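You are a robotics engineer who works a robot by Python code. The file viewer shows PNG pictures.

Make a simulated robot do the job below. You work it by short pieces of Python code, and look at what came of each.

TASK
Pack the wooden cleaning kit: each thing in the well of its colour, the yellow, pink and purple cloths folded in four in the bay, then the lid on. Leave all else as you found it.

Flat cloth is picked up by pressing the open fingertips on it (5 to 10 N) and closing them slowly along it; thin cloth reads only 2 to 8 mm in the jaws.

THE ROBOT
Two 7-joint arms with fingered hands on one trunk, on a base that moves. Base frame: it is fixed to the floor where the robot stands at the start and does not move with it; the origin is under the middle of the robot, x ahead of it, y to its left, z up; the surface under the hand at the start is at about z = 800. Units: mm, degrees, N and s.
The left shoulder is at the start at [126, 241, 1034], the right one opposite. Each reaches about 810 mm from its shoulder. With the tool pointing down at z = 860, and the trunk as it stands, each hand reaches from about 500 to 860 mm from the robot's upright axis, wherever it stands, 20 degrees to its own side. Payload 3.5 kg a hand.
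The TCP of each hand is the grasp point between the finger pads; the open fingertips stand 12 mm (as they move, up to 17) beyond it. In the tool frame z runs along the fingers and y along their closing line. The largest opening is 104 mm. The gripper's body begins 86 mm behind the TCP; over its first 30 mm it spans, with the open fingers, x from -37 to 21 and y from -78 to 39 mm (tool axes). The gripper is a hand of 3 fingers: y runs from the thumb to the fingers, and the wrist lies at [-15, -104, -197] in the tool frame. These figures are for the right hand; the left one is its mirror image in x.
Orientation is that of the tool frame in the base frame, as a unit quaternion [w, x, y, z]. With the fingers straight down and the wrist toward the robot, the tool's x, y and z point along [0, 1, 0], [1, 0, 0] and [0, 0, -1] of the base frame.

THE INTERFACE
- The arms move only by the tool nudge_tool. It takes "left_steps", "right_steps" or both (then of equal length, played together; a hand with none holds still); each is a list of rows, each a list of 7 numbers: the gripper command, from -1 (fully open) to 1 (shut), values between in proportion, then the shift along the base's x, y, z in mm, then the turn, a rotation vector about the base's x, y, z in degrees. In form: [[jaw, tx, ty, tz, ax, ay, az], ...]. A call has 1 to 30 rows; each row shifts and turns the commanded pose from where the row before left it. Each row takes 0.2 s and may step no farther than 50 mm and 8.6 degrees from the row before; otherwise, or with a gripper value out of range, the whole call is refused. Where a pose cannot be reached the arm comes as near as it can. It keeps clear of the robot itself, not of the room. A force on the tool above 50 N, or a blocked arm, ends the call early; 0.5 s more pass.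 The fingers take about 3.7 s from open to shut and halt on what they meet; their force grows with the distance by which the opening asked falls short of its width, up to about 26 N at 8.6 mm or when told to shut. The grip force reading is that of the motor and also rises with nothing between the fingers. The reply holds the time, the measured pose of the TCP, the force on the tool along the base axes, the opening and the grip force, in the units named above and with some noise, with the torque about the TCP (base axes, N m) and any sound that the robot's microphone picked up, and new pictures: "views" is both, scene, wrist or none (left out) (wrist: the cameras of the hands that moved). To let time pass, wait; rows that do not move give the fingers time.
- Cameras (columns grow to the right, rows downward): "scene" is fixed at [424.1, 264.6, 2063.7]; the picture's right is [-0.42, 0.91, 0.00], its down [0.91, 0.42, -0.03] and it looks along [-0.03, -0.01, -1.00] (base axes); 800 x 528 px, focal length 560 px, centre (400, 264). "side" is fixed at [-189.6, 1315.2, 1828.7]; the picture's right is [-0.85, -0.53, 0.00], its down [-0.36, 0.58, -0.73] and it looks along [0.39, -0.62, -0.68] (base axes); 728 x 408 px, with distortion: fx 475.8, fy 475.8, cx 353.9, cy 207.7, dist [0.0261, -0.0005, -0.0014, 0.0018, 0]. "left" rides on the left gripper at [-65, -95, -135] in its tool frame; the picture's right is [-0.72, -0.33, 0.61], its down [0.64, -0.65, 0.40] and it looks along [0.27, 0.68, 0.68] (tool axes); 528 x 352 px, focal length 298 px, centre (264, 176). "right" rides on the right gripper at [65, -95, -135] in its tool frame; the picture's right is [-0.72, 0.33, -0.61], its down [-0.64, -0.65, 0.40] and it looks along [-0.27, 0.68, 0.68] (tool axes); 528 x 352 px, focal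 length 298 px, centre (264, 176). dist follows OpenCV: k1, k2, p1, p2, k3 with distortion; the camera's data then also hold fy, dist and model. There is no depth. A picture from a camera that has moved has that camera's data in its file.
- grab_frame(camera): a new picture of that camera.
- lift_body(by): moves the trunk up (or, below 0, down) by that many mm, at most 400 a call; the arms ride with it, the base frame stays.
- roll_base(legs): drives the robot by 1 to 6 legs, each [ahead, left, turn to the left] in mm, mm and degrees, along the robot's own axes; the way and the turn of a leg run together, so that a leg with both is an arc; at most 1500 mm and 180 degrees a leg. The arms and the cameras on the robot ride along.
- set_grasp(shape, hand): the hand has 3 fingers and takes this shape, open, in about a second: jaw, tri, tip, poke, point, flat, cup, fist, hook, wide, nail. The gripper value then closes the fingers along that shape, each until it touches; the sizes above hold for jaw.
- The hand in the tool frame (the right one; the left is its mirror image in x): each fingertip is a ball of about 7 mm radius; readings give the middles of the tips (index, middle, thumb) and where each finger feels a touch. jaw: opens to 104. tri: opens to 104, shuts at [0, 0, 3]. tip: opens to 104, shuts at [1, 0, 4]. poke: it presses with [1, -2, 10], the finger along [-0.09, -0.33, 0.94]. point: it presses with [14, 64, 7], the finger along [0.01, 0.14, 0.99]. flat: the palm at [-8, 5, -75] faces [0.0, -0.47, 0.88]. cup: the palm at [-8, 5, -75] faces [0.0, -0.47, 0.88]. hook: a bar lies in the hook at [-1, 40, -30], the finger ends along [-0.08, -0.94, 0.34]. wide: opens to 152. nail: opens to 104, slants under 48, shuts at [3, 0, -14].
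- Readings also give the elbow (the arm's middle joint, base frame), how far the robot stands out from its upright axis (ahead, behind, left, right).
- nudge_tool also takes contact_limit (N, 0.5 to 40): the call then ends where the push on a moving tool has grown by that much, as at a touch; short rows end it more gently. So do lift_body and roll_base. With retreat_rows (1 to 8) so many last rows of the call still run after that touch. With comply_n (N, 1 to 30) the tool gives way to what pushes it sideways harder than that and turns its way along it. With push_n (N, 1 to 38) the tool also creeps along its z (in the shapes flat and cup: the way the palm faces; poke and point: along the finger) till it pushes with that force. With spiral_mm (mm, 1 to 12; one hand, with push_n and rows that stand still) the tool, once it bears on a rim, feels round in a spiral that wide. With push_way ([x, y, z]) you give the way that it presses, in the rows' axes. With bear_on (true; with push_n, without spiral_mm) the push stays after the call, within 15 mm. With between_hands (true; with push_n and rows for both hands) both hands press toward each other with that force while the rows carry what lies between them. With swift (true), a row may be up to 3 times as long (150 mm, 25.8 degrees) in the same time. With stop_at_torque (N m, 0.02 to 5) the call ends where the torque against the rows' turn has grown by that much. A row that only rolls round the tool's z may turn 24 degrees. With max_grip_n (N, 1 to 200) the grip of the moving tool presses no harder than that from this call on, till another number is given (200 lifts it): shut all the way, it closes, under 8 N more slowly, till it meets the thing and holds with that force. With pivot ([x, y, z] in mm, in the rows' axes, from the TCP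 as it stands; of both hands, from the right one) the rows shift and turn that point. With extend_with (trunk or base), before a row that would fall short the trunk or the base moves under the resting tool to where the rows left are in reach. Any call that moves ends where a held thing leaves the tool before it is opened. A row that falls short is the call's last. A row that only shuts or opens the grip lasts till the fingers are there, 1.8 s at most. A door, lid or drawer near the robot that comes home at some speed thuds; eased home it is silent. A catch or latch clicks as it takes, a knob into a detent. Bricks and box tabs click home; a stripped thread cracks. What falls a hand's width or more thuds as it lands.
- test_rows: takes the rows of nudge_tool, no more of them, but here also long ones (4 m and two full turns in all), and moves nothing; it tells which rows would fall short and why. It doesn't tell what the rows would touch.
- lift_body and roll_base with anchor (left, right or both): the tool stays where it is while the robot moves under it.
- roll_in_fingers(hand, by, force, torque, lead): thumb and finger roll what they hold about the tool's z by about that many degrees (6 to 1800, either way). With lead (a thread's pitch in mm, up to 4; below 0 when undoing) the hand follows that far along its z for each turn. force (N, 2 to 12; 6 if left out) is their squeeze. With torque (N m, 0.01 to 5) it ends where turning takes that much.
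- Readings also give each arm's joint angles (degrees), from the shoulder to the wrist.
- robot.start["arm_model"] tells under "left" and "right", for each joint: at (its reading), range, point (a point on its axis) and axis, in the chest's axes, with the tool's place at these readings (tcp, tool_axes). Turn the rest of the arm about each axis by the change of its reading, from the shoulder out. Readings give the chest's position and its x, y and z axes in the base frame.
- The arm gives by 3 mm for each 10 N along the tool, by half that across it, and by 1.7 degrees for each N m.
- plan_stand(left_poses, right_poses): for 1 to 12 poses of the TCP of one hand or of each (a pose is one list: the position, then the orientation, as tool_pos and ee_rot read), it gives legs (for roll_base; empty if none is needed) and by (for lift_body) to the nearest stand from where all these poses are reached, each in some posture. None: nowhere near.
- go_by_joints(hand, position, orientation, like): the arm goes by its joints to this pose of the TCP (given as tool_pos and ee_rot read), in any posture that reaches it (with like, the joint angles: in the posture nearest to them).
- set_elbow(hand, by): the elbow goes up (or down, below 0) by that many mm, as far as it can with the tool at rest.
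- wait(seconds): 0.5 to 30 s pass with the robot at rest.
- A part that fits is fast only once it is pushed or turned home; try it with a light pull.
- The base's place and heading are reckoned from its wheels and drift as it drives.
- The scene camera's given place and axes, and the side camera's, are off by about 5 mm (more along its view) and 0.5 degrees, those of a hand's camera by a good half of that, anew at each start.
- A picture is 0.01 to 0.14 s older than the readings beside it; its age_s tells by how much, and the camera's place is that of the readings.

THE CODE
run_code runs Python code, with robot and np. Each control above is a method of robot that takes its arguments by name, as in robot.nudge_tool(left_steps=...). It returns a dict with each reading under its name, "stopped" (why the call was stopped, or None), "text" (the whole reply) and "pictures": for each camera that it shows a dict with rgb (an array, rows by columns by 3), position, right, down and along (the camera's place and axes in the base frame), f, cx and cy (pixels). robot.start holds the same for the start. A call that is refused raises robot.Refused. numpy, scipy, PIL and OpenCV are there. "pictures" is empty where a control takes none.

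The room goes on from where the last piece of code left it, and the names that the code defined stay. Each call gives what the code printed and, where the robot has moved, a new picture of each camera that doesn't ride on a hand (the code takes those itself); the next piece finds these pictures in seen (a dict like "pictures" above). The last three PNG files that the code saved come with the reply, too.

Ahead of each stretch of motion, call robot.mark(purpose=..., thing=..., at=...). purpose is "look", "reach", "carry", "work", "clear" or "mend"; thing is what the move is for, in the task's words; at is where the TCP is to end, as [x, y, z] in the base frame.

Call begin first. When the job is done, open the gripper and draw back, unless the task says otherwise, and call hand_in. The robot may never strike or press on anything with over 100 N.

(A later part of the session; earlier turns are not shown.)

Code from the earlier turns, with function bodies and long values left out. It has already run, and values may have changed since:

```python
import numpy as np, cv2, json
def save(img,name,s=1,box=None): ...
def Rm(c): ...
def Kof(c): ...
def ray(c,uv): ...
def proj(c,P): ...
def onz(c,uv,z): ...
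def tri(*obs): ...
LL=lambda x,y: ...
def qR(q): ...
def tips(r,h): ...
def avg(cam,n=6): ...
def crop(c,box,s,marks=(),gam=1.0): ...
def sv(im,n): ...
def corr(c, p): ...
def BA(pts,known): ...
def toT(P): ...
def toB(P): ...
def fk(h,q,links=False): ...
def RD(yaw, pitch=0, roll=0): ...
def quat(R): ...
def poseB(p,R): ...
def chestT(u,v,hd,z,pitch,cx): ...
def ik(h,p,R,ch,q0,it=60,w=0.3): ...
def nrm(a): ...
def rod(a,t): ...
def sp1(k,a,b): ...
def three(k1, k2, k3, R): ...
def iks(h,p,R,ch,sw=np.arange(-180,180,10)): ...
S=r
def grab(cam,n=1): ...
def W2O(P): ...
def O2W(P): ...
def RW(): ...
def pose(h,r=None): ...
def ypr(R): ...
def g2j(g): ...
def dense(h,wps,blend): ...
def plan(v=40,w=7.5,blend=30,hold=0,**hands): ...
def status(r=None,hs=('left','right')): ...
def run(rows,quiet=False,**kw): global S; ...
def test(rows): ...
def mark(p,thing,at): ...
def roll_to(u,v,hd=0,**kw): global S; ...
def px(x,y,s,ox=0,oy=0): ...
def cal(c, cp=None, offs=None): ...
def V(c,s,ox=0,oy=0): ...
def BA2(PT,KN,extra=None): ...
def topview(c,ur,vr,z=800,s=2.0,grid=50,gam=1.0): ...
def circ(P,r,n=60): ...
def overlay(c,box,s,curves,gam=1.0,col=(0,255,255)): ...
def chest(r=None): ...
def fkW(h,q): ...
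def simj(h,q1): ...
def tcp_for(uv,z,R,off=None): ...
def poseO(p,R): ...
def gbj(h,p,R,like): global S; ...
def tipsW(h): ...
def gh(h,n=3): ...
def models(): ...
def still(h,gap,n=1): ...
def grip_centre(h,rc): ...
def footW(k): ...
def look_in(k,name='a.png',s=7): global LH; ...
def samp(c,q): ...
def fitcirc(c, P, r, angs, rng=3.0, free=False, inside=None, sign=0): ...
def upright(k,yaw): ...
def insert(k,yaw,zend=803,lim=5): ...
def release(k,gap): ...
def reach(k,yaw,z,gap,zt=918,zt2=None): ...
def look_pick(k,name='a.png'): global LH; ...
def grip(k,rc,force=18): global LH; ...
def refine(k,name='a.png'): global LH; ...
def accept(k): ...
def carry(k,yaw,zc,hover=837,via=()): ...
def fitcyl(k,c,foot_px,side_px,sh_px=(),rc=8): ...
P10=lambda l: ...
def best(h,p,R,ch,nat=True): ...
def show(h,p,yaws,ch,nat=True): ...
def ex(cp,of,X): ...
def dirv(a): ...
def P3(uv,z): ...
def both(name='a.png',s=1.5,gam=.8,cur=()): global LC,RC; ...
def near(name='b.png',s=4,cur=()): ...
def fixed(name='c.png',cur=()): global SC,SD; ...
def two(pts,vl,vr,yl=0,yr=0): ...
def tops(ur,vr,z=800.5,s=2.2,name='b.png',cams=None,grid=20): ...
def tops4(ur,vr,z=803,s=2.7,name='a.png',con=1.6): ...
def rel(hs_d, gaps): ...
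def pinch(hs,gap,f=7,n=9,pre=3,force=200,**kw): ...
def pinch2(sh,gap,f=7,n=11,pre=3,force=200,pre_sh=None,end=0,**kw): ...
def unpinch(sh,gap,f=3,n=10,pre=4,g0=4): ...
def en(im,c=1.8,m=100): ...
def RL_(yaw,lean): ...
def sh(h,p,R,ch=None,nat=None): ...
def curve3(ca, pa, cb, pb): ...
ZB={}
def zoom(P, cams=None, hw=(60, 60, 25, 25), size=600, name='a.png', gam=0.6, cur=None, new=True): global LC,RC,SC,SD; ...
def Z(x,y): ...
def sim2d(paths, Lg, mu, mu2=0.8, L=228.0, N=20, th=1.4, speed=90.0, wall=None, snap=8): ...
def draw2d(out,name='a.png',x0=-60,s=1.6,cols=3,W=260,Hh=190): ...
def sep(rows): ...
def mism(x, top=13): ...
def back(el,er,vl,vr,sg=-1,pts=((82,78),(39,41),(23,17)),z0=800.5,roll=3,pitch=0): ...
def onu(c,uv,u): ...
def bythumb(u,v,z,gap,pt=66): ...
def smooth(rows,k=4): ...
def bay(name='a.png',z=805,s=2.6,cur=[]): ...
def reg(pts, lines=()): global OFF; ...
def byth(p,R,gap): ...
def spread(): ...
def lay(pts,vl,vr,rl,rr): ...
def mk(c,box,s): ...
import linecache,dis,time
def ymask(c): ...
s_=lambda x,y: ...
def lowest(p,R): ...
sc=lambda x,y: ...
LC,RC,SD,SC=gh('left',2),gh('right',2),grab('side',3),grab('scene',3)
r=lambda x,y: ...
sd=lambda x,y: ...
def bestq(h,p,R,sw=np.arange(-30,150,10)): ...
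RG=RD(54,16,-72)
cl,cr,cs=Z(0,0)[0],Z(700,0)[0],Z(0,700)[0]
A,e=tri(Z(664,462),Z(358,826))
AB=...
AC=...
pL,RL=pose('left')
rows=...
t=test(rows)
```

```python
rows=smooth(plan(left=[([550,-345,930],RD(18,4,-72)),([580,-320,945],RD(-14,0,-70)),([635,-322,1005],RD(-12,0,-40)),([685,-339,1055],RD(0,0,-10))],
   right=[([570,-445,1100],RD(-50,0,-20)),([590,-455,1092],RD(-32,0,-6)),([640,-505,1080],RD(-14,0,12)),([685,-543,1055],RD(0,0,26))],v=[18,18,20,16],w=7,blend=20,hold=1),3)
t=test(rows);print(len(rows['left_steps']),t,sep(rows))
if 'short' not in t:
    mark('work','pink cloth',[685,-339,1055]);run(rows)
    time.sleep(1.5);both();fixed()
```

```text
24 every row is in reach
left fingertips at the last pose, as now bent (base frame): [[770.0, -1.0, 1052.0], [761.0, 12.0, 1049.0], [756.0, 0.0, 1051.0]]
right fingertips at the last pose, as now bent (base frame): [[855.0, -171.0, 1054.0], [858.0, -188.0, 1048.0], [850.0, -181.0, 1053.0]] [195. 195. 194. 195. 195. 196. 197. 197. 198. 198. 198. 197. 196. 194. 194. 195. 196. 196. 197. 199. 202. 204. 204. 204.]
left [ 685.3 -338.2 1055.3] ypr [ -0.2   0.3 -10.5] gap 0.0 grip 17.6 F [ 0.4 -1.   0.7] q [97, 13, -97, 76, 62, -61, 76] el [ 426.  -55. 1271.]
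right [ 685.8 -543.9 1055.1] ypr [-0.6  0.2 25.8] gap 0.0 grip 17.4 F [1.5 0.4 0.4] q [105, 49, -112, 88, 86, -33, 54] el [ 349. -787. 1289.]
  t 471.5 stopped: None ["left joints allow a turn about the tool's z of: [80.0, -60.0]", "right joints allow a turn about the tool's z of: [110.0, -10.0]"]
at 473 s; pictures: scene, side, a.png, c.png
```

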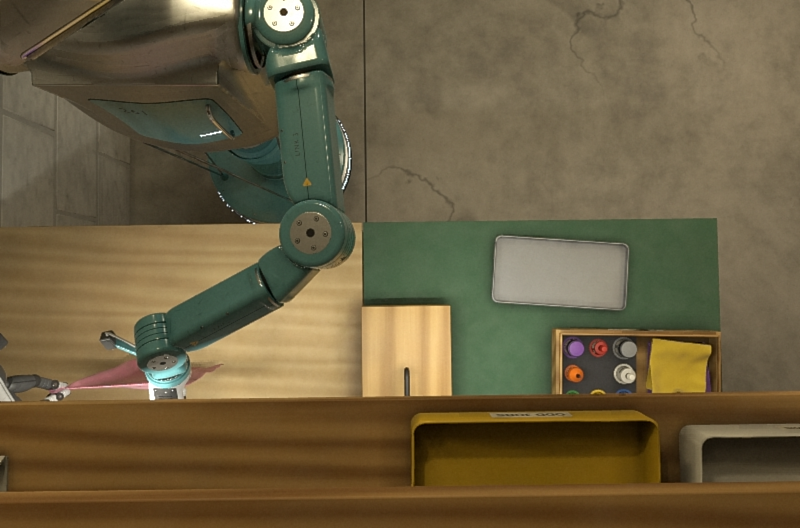

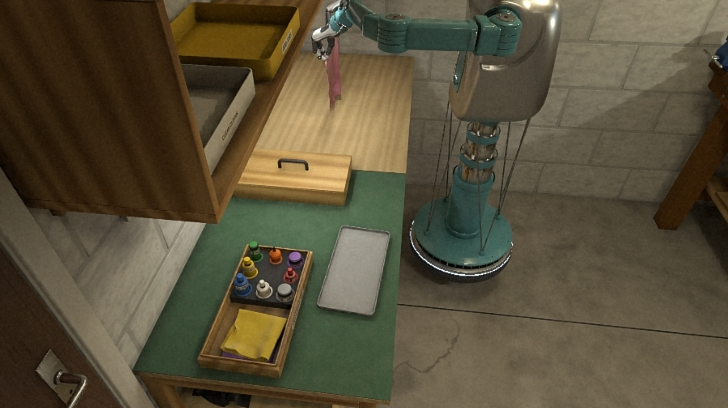

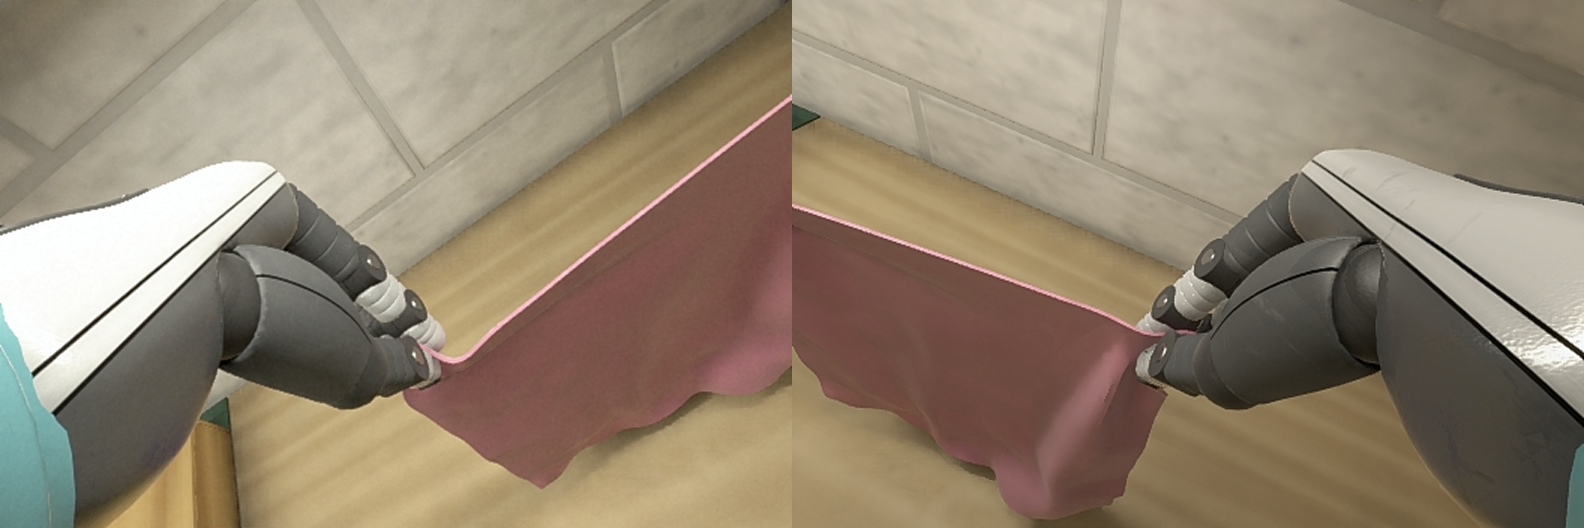

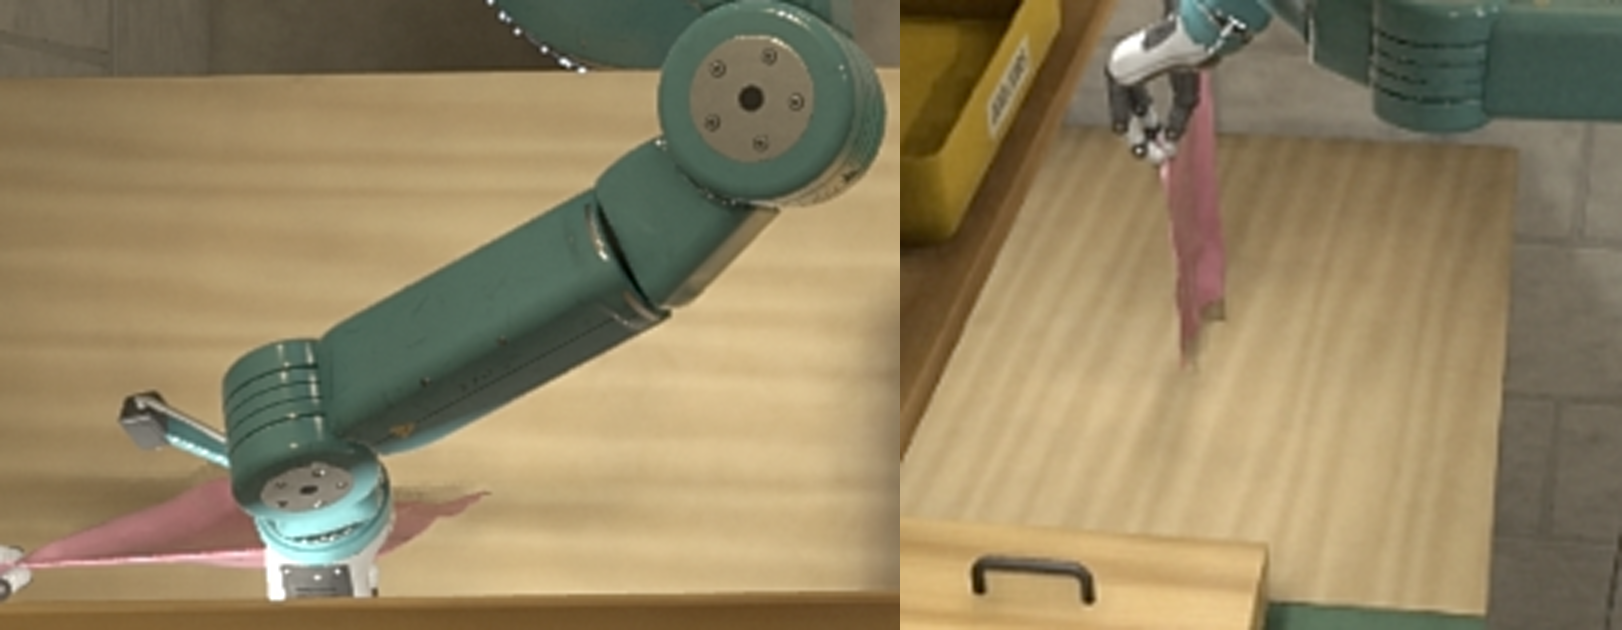

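```python
time.sleep(1);both();SC,SD=grab('scene',3),grab('side',3)
l,r=V(cal(LC),1.5),V(cal(RC),1.5,-528,0)
sv(np.hstack([crop(LC,(250,150,528,352),3.2,gam=.7),crop(RC,(0,150,278,352),3.2,gam=.7)]),'b.png')
print('top',curve3(cal(LC),[l(*q)[1] for q in[(560,283),(640,220),(720,157),(785,102)]],cal(RC),[r(*q)[1] for q in[(794,206),(900,238),(1000,273),(1090,303),(1150,333)]]))
```

```text
top [([669.5, -399.2, 1061.6], np.float64(1.71)), ([661.3, -426.0, 1079.7], np.float64(0.02)), ([659.6, -450.2, 1087.1], np.float64(0.04)), ([667.0, -477.4, 1081.3], np.float64(0.01))]
at 473 s; pictures: a.png, b.png
```

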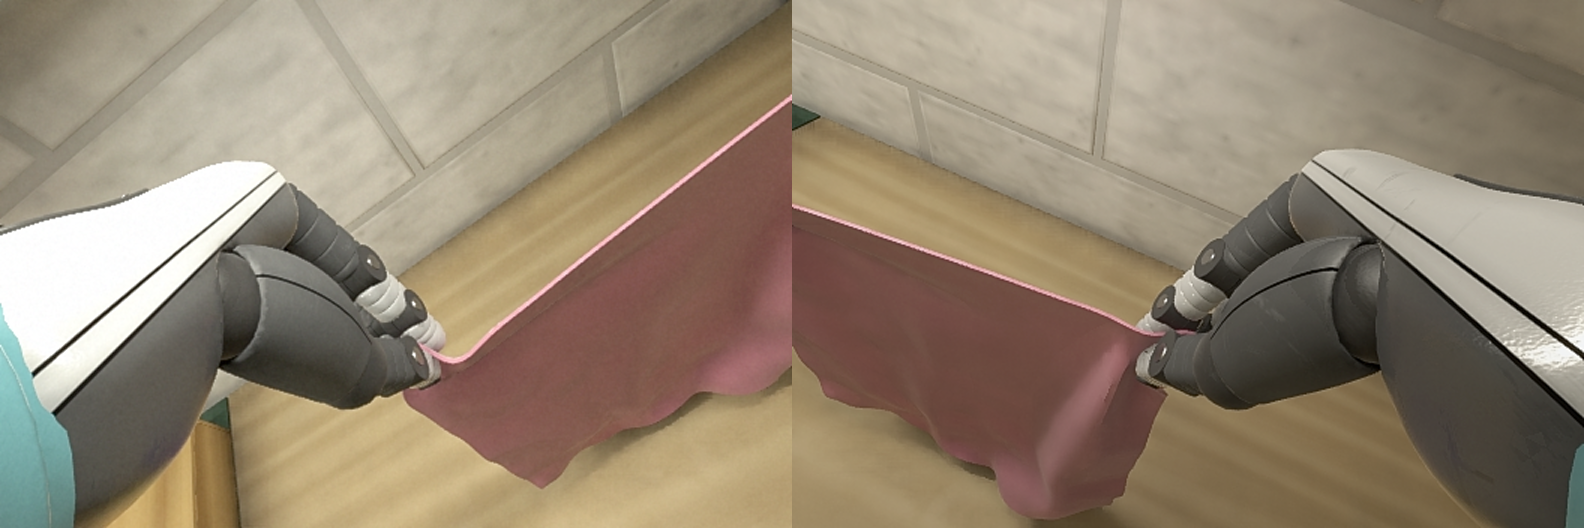

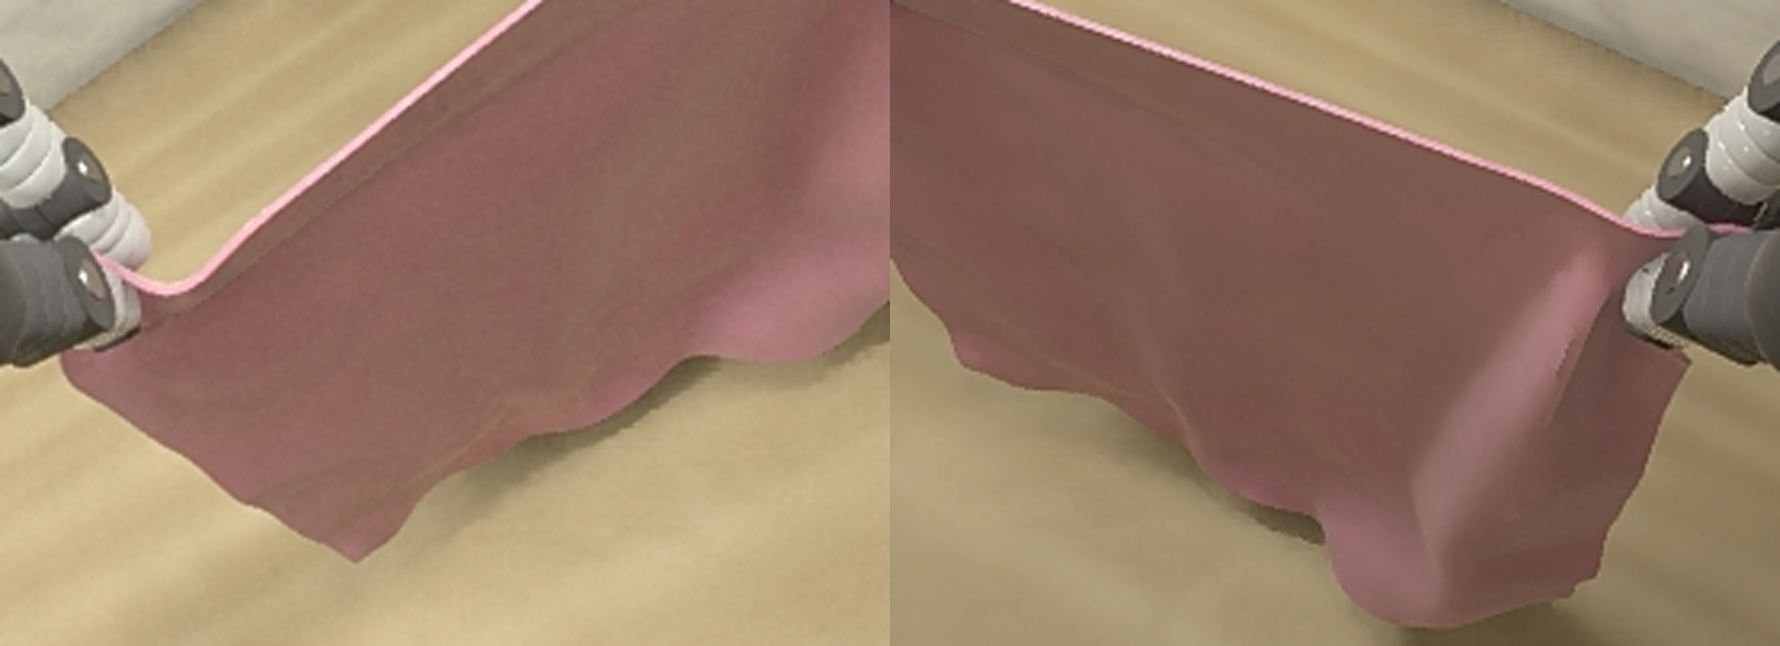

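```python
l=V(cal(LC),3.2,250,150);r=lambda x,y:(cal(RC),px(x-890,y,3.2,0,150))
print('C',tri(l(358,562),r(965,365)))
print('pleat',tri(l(700,355),r(1322,520)))
for z in(815,825): print(z,onz(r(1570,597)[0],[r(1570,597)[1]],z),onz(r(1597,575)[0],[r(1597,575)[1]],z),onz(r(1420,627)[0],[r(1420,627)[1]],z))
print('side hem',[onu(*r(*q),686).round() for q in[(1690,365),(1660,420),(1635,485),(1605,535),(1597,575)]])
print('left side hem',[onu(*l(*q),686).round() for q in[(65,365),(150,435),(245,500),(358,562)]])
```

```text
C (array([ 667.5, -328.9,  840.1]), [array([0.2, 0.3]), array([ 0.2, -0.3])])
pleat (array([ 673.2, -459.8,  830.5]), [array([-0.4, -0.4]), array([-0.3,  0.5])])
815 [ 689.2 -548.5  815. ] [ 699.7 -554.4  815. ] [ 660.8 -505.4  815. ]
825 [ 686.7 -548.5  825. ] [ 696.9 -554.2  825. ] [ 659.  -506.5  825. ]
side hem [array([ 686., -551., 1018.]), array([ 686., -550.,  989.]), array([ 686., -552.,  947.]), array([ 686., -550.,  902.]), array([ 686., -553.,  864.])]
left side hem [array([ 686., -319., 1023.]), array([ 686., -316.,  970.]), array([ 686., -315.,  893.]), array([ 686., -318.,  761.])]
at 473 s; pictures: none, as the robot has not moved
```

```python
l,r=V(cal(LC),1.5),V(cal(RC),1.5,-528,0)
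for u in(680,686):
    print(u,[onu(*l(*q),u).round().tolist()[1:] for q in[(430,352),(455,360),(490,335),(560,283),(720,157),(785,102)]],[onu(*r(*q),u).round().tolist()[1:] for q in[(794,206),(900,238),(1000,273),(1090,303),(1150,333),(1190,331)]])
c=cal(SC); print([onz(c,[q],1068).round() for q in[(70,388.3),(100,387.5),(140,386)]])
```

```text
680 [[-345.0, 1052.0], [-350.0, 1037.0], [-368.0, 1038.0], [-402.0, 1043.0], [-470.0, 1056.0], [-493.0, 1062.0]] [[-381.0, 1044.0], [-432.0, 1056.0], [-476.0, 1062.0], [-512.0, 1069.0], [-536.0, 1067.0], [-548.0, 1078.0]]
686 [[-343.0, 1043.0], [-348.0, 1026.0], [-367.0, 1028.0], [-403.0, 1033.0], [-476.0, 1046.0], [-501.0, 1053.0]] [[-369.0, 1034.0], [-425.0, 1046.0], [-471.0, 1053.0], [-510.0, 1060.0], [-535.0, 1058.0], [-548.0, 1070.0]]
[array([ 677., -522., 1068.]), array([ 676., -470., 1068.]), array([ 674., -399., 1068.])]
at 473 s; pictures: none, as the robot has not moved
```

```python
W=dict(left=[([670,-338,1030],RD(0,0,-12)),([595,-338,1003],RD(0,0,-12)),([485,-338,921],RD(0,0,-12))],right=[([670,-544,1038],RD(0,0,12)),([595,-544,1010],RD(0,0,12)),([485,-544,927],RD(0,0,12))])
rows=plan(**W,v=[8,16,18],w=4,blend=20,hold=1)
t=test(rows);print(len(rows['left_steps']),t)
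if 'short' not in t:
    mark('work','pink cloth',[485,-338,921]);run(rows)
    both();SC,SD=grab('scene',3),grab('side',3);tops4((480,680),(-580,-290),name='b.png',con=1.3,z=800.5,s=2.4)
```

```text
19 every row is in reach
left fingertips at the last pose, as now bent (base frame): [[590.0, -91.0, 918.0], [583.0, -77.0, 914.0], [578.0, -88.0, 918.0]]
right fingertips at the last pose, as now bent (base frame): [[675.0, -262.0, 925.0], [679.0, -279.0, 922.0], [671.0, -272.0, 924.0]]
left [ 484.5 -338.8  921. ] ypr [ -0.2   0.  -11.8] gap 0.0 grip 17.9 F [ 1.4 -0.7  1.5] q [84, 20, -110, 118, 29, -76, 116] el [ 411.  -17. 1193.]
right [ 484.2 -544.   927.5] ypr [ 0.2 -0.3 12.3] gap 0.0 grip 17.6 F [ 1.  -0.   0.6] q [94, 62, -123, 132, 23, -52, 102] el [ 292. -836. 1242.]
  t 476.8 stopped: None ["left joints allow a turn about the tool's z of: [360.0, -90.0]", "right joints allow a turn about the tool's z of: [100.0, -40.0]"]
at 477 s; pictures: scene, side, a.png, b.png
```

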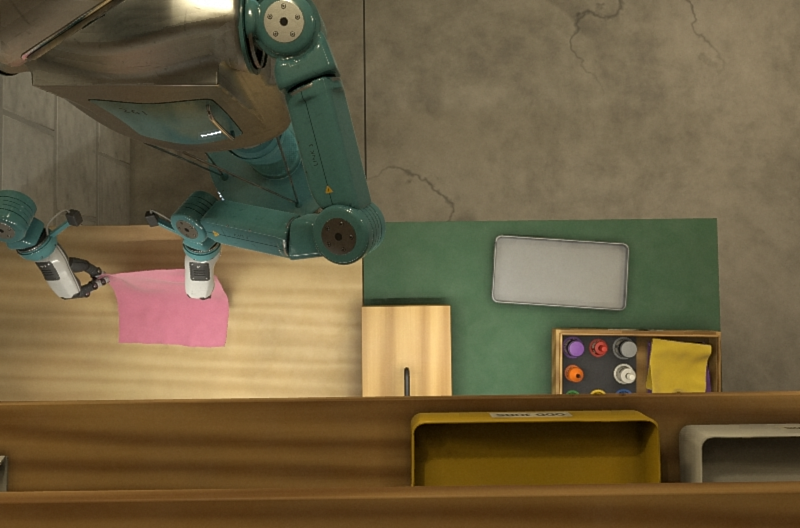

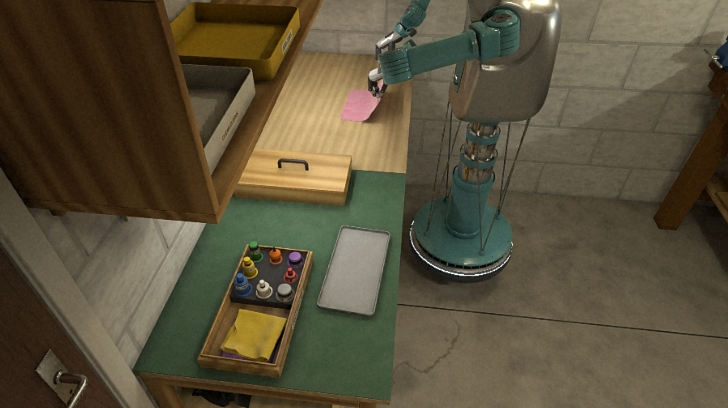

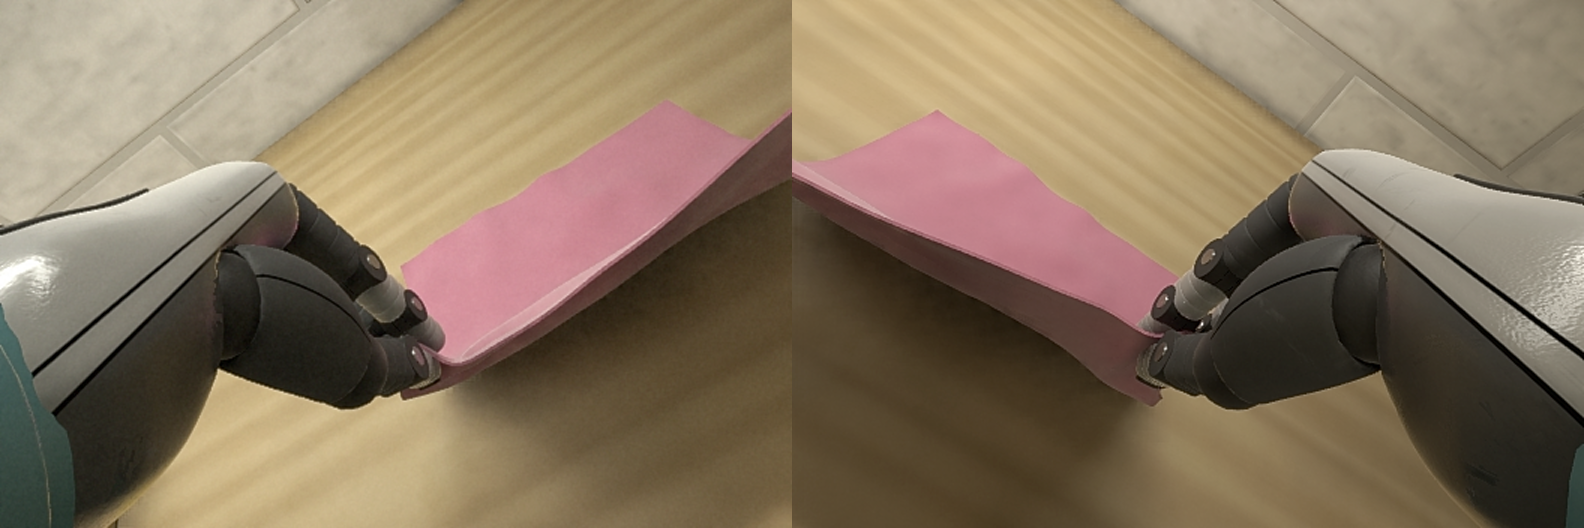

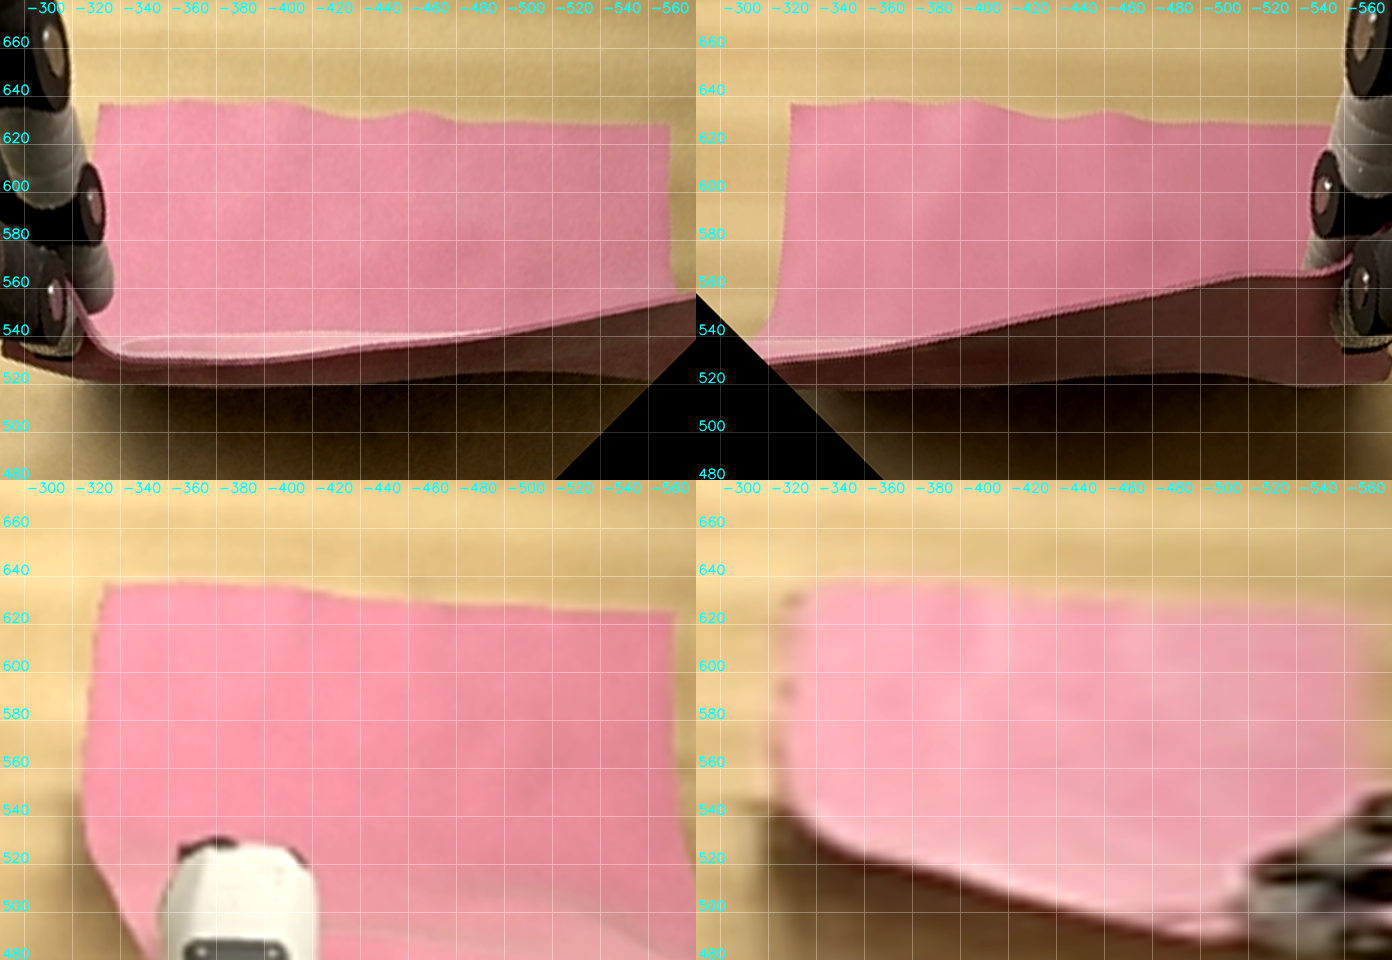

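```python
W=dict(left=[([637-x,v,800.5+h],RD(0,0,-12)) for x,h,v in((90,76,-345),(48,41,-349),(32,20,-351))],right=[([627.5-x,v,800.5+h],RD(0,0,12)) for x,h,v in((82,78,-551),(39,41,-555),(24,19,-557))])
rows=plan(**W,v=[17,14,9],blend=15,hold=1)
t=test(rows);print(len(rows['left_steps']),t)
if 'short' not in t:
    mark('work','pink cloth',[605,-351,820.5]);run(rows)
    both();SC,SD=grab('scene',3),grab('side',3);tops4((480,680),(-600,-300),name='b.png',con=1.3,z=802,s=2.4)
for y in(60,75,86): sh('right',[570,-450,815],RD(y),nat=True)
```

```text
14 every row is in reach
left fingertips at the last pose, as now bent (base frame): [[703.0, -48.0, 818.0], [696.0, -35.0, 813.0], [691.0, -45.0, 817.0]]
right fingertips at the last pose, as now bent (base frame): [[787.0, -220.0, 817.0], [792.0, -238.0, 814.0], [783.0, -230.0, 816.0]]
left [ 604.8 -351.2  820.9] ypr [  0.2  -0.1 -11.8] gap 0.0 grip 17.9 F [0.4 0.  3. ] q [75, 10, -112, 77, 30, -49, 104] el [ 407.  -72. 1148.]
right [ 603.7 -556.5  820. ] ypr [ 0.4  0.  11.8] gap 0.0 grip 18.2 F [0.7 0.2 0.1] q [82, 44, -121, 91, 24, -30, 101] el [ 356. -769. 1191.]
  t 479.8 stopped: None ["left joints allow a turn about the tool's z of: [90.0, -70.0]", "right joints allow a turn about the tool's z of: [130.0, -90.0]"]
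   right [ 570 -450  815] [60. -0.  0.] 45 40 [32.0, 22.0, -37.0, 83.0, 52.0, -62.0, -34.0] [282.0, -677.0, 1017.0]
   right [ 570 -450  815] [75. -0.  0.] 43 40 [37.0, 20.0, -37.0, 75.0, 62.0, -68.0, -53.0] [302.0, -668.0, 1027.0]
   right [ 570 -450  815] [86. -0.  0.] 41 40 [41.0, 19.0, -37.0, 68.0, 67.0, -73.0, -66.0] [319.0, -658.0, 1036.0]
at 480 s; pictures: scene, side, a.png, b.png
```

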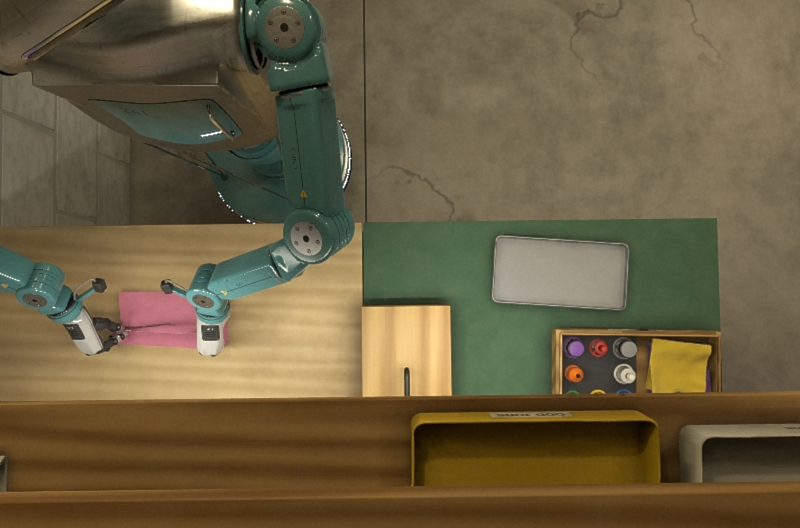

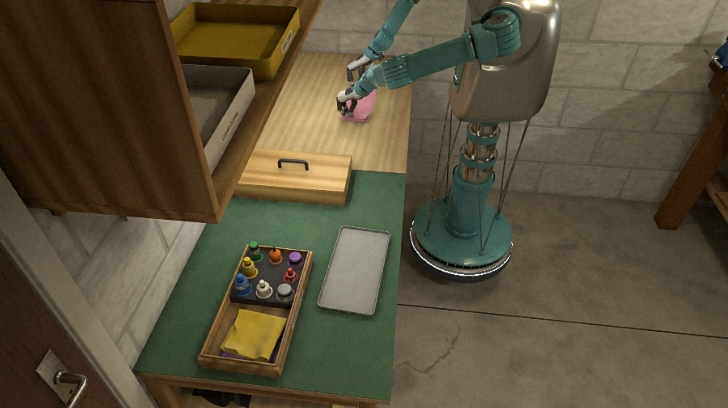

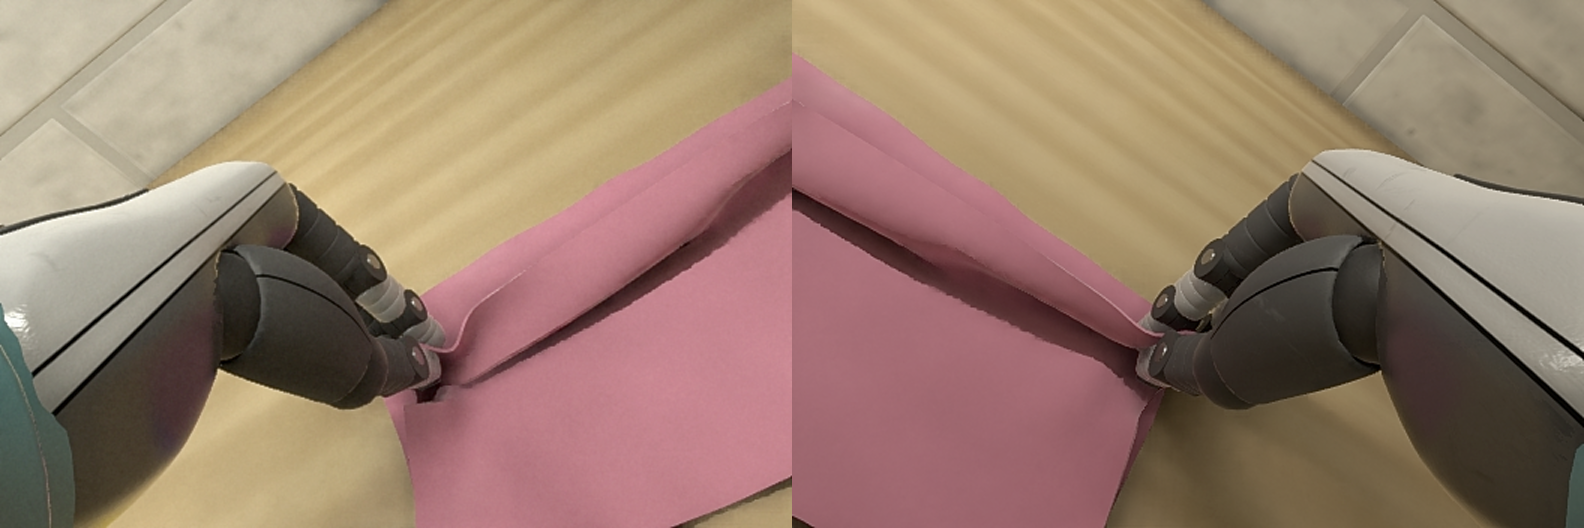

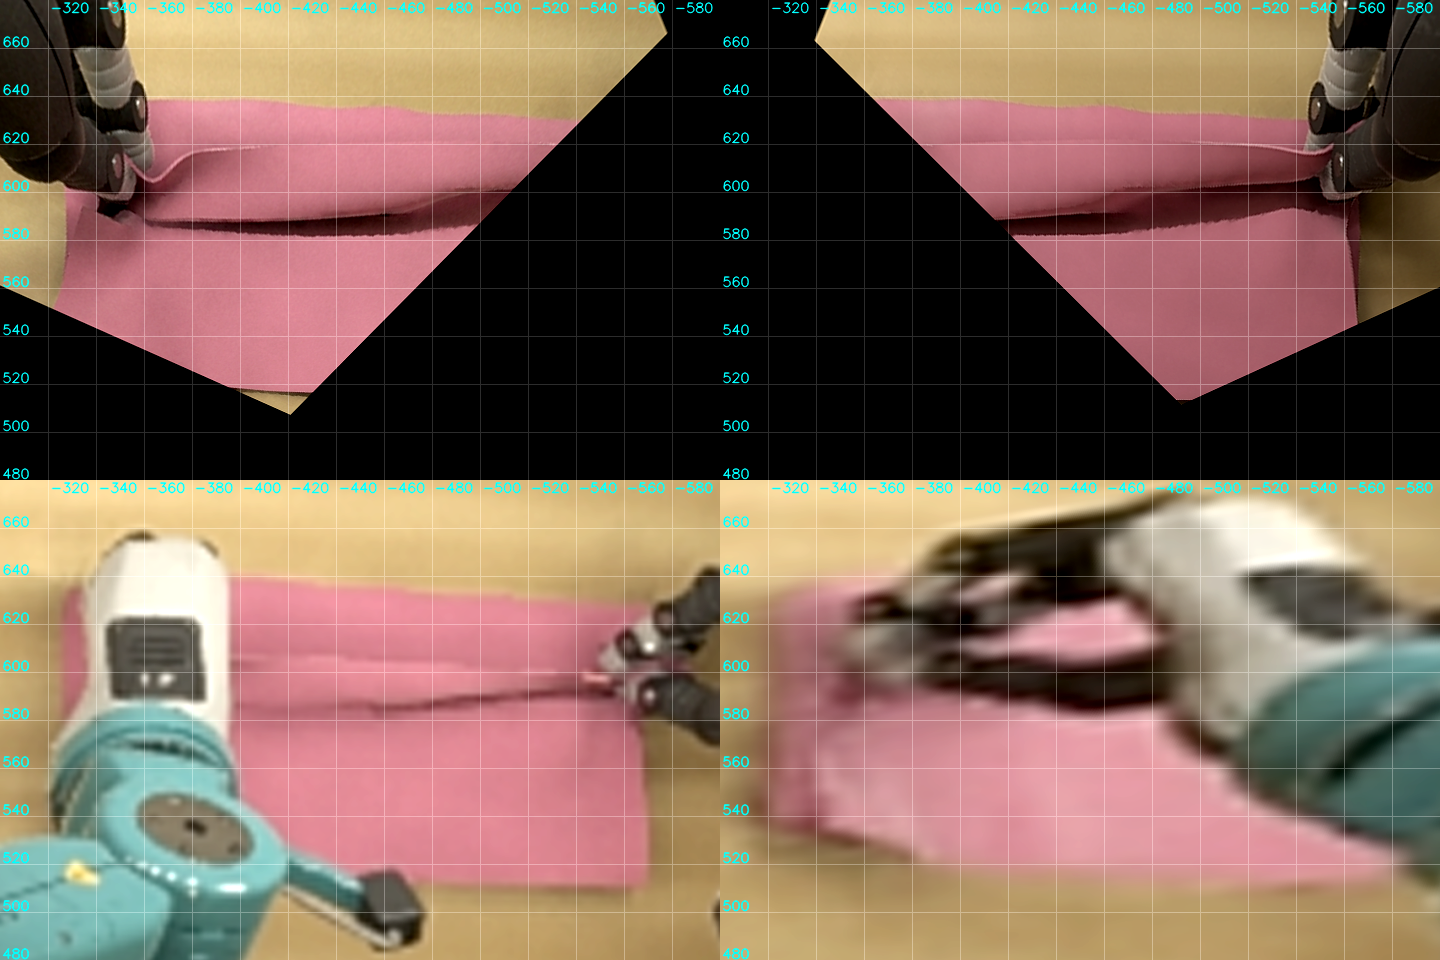

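```python
W=dict(left=[([615,-351,824],None,22),([622,-345,848],RD(0,0,-10),34),([560,-228,975],RD(-35),38)],right=[([609,-556.5,823],None,22),([614,-558,847],RD(0,0,8),34),([576,-449,865],RD(86,.8),96)])
rows=plan(**W,v=[2,10,24],blend=8,hold=0)
t=test(rows);print(len(rows['left_steps']),t)
if 'short' not in t:
    mark('clear','pink cloth',[576,-449,865]);run(rows)
    LC,RC=gh('left'),gh('right');SC,SD=grab('scene',3),grab('side',3);tops4((480,680),(-600,-300),name='b.png',con=1.3,z=802,s=2.4);both()
```

```text
21 every row is in reach
left fingertips at the last pose, as now bent (base frame): [[605.0, 42.0, 971.0], [607.0, 58.0, 970.0], [597.0, 51.0, 972.0]]
right fingertips at the last pose, as now bent (base frame): [[708.0, -144.0, 860.0], [726.0, -141.0, 861.0], [717.0, -149.0, 861.0]]
left [ 560.7 -227.4  974.6] ypr [-34.9   0.3  -0.1] gap 36.4 grip 0.1 F [ 1.2 -0.5  0.1] q [108, 38, -124, 112, 53, -36, 61] el [ 376.   69. 1302.]
right [ 576.3 -449.1  863.9] ypr [85.9  1.1  0.1] gap 94.7 grip 0.1 F [0.7 0.  0.5] q [98, 22, -140, 74, -7, 29, 85] el [ 418. -675. 1252.]
  t 485.1 stopped: None ["left joints allow a turn about the tool's z of: [10.0, -140.0]", "right joints allow a turn about the tool's z of: [210.0, -60.0]"]
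at 485 s; pictures: scene, side, b.png, a.png
```

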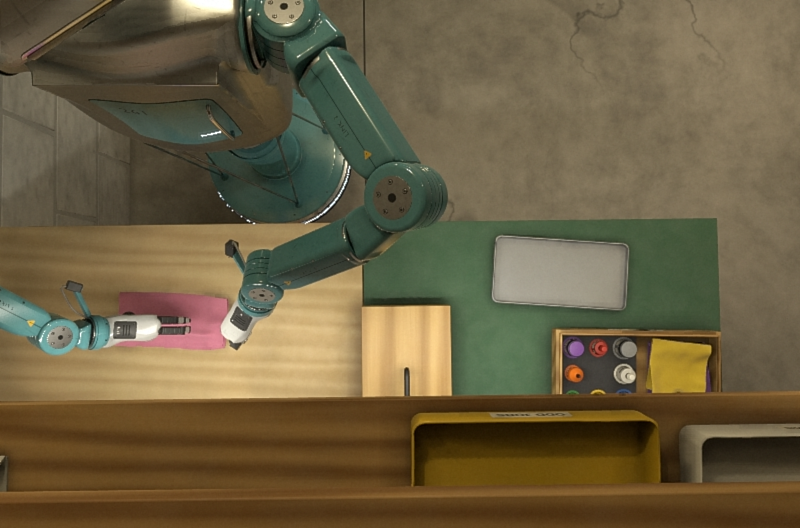

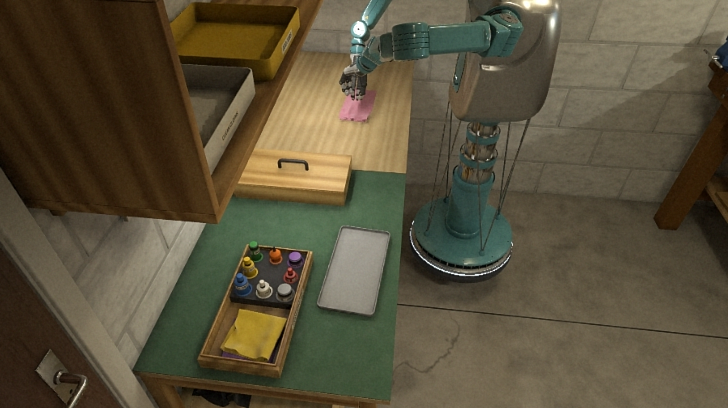

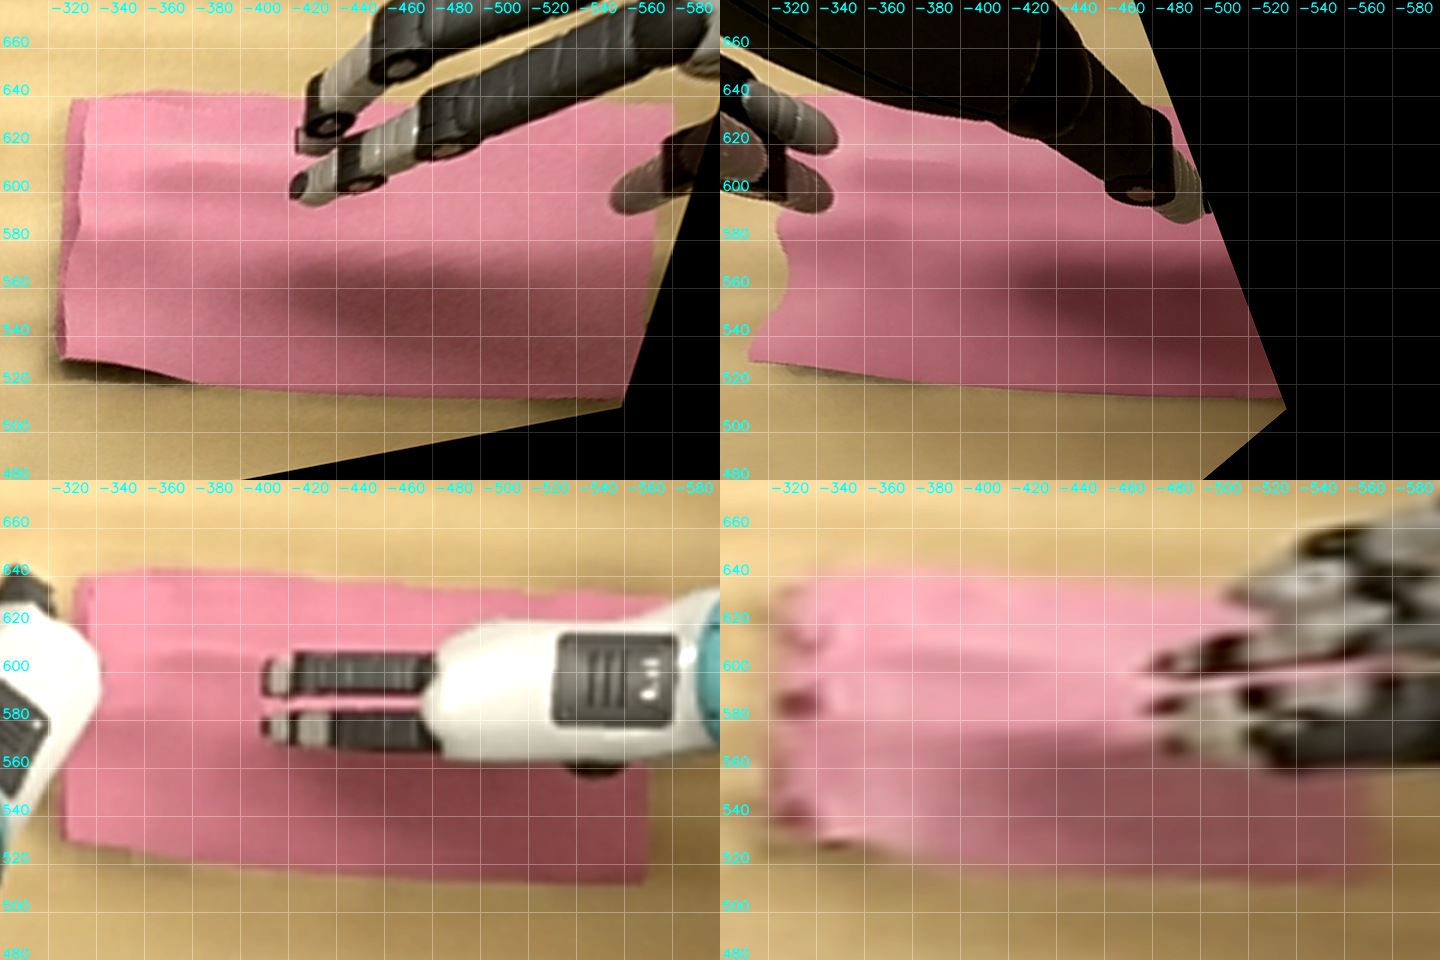

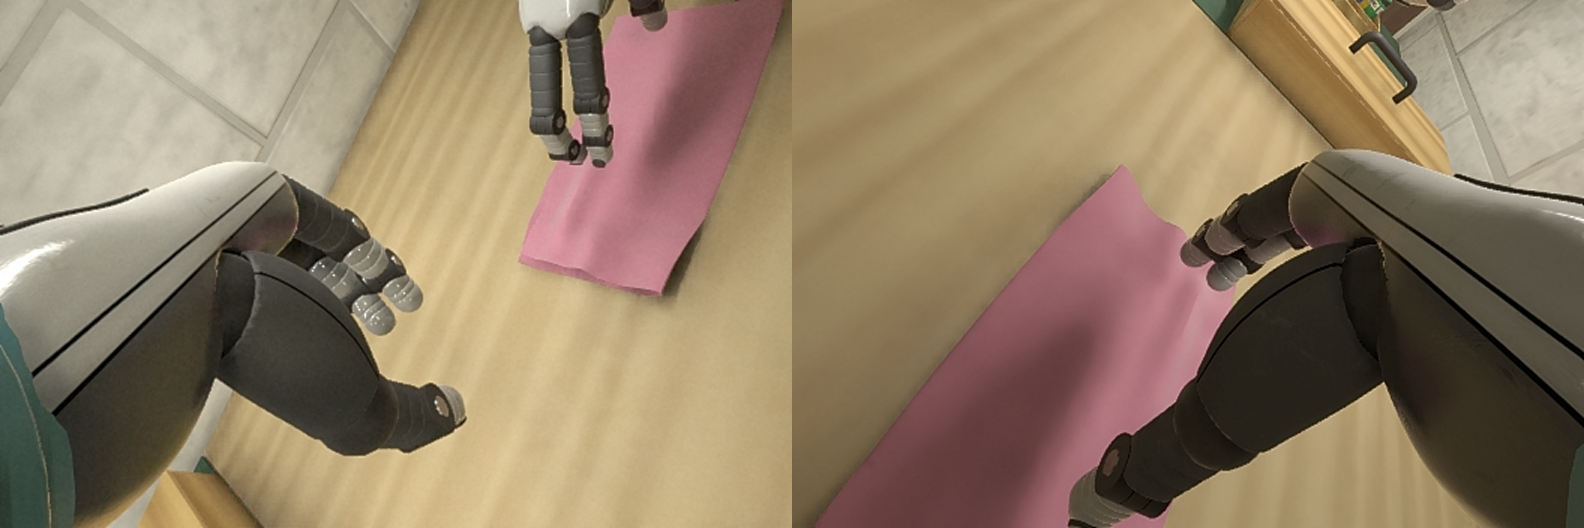

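```python
R1=plan(right=[([576,-449,816],RD(86,.8),96)],v=14)
mark('carry','pink cloth',[460,-580,812]);run(R1,quiet=True)
rows=plan(right=[([500,-565,816],RD(-1.5,.8),96),([460,-580,816],)],v=[16,11],w=7,blend=15,hold=1)
rows['right_steps']=[[g2j(96),0,0,0,0,0,0]]*3+rows['right_steps']
t=test(rows);print(len(rows['right_steps']),t)
if 'short' not in t:
    run(rows,push_n=4)
    LC,RC=gh('left'),gh('right');SC=grab('scene',4);SD=grab('side',4);tops((310,610),(-690,-470),z=801,s=2.6,cams=(RC,SC,SD))
```

```text
22 every row is in reach
right fingertips at the last pose, as now bent (base frame): [[717.0, -284.0, 813.0], [724.0, -300.0, 813.0], [619.0, -336.0, 812.0]]
right [ 459.6 -579.9  812.2] ypr [-1.6  0.8 -0.2] gap 89.3 grip 0.1 F [1.7 1.1 4. ] q [86, 48, -140, 121, 3, -61, 121] el [ 342. -790. 1205.]
  t 491.4 stopped: None ["right joints allow a turn about the tool's z of: [100.0, -340.0]"]
at 492 s; pictures: scene, side, b.png
```

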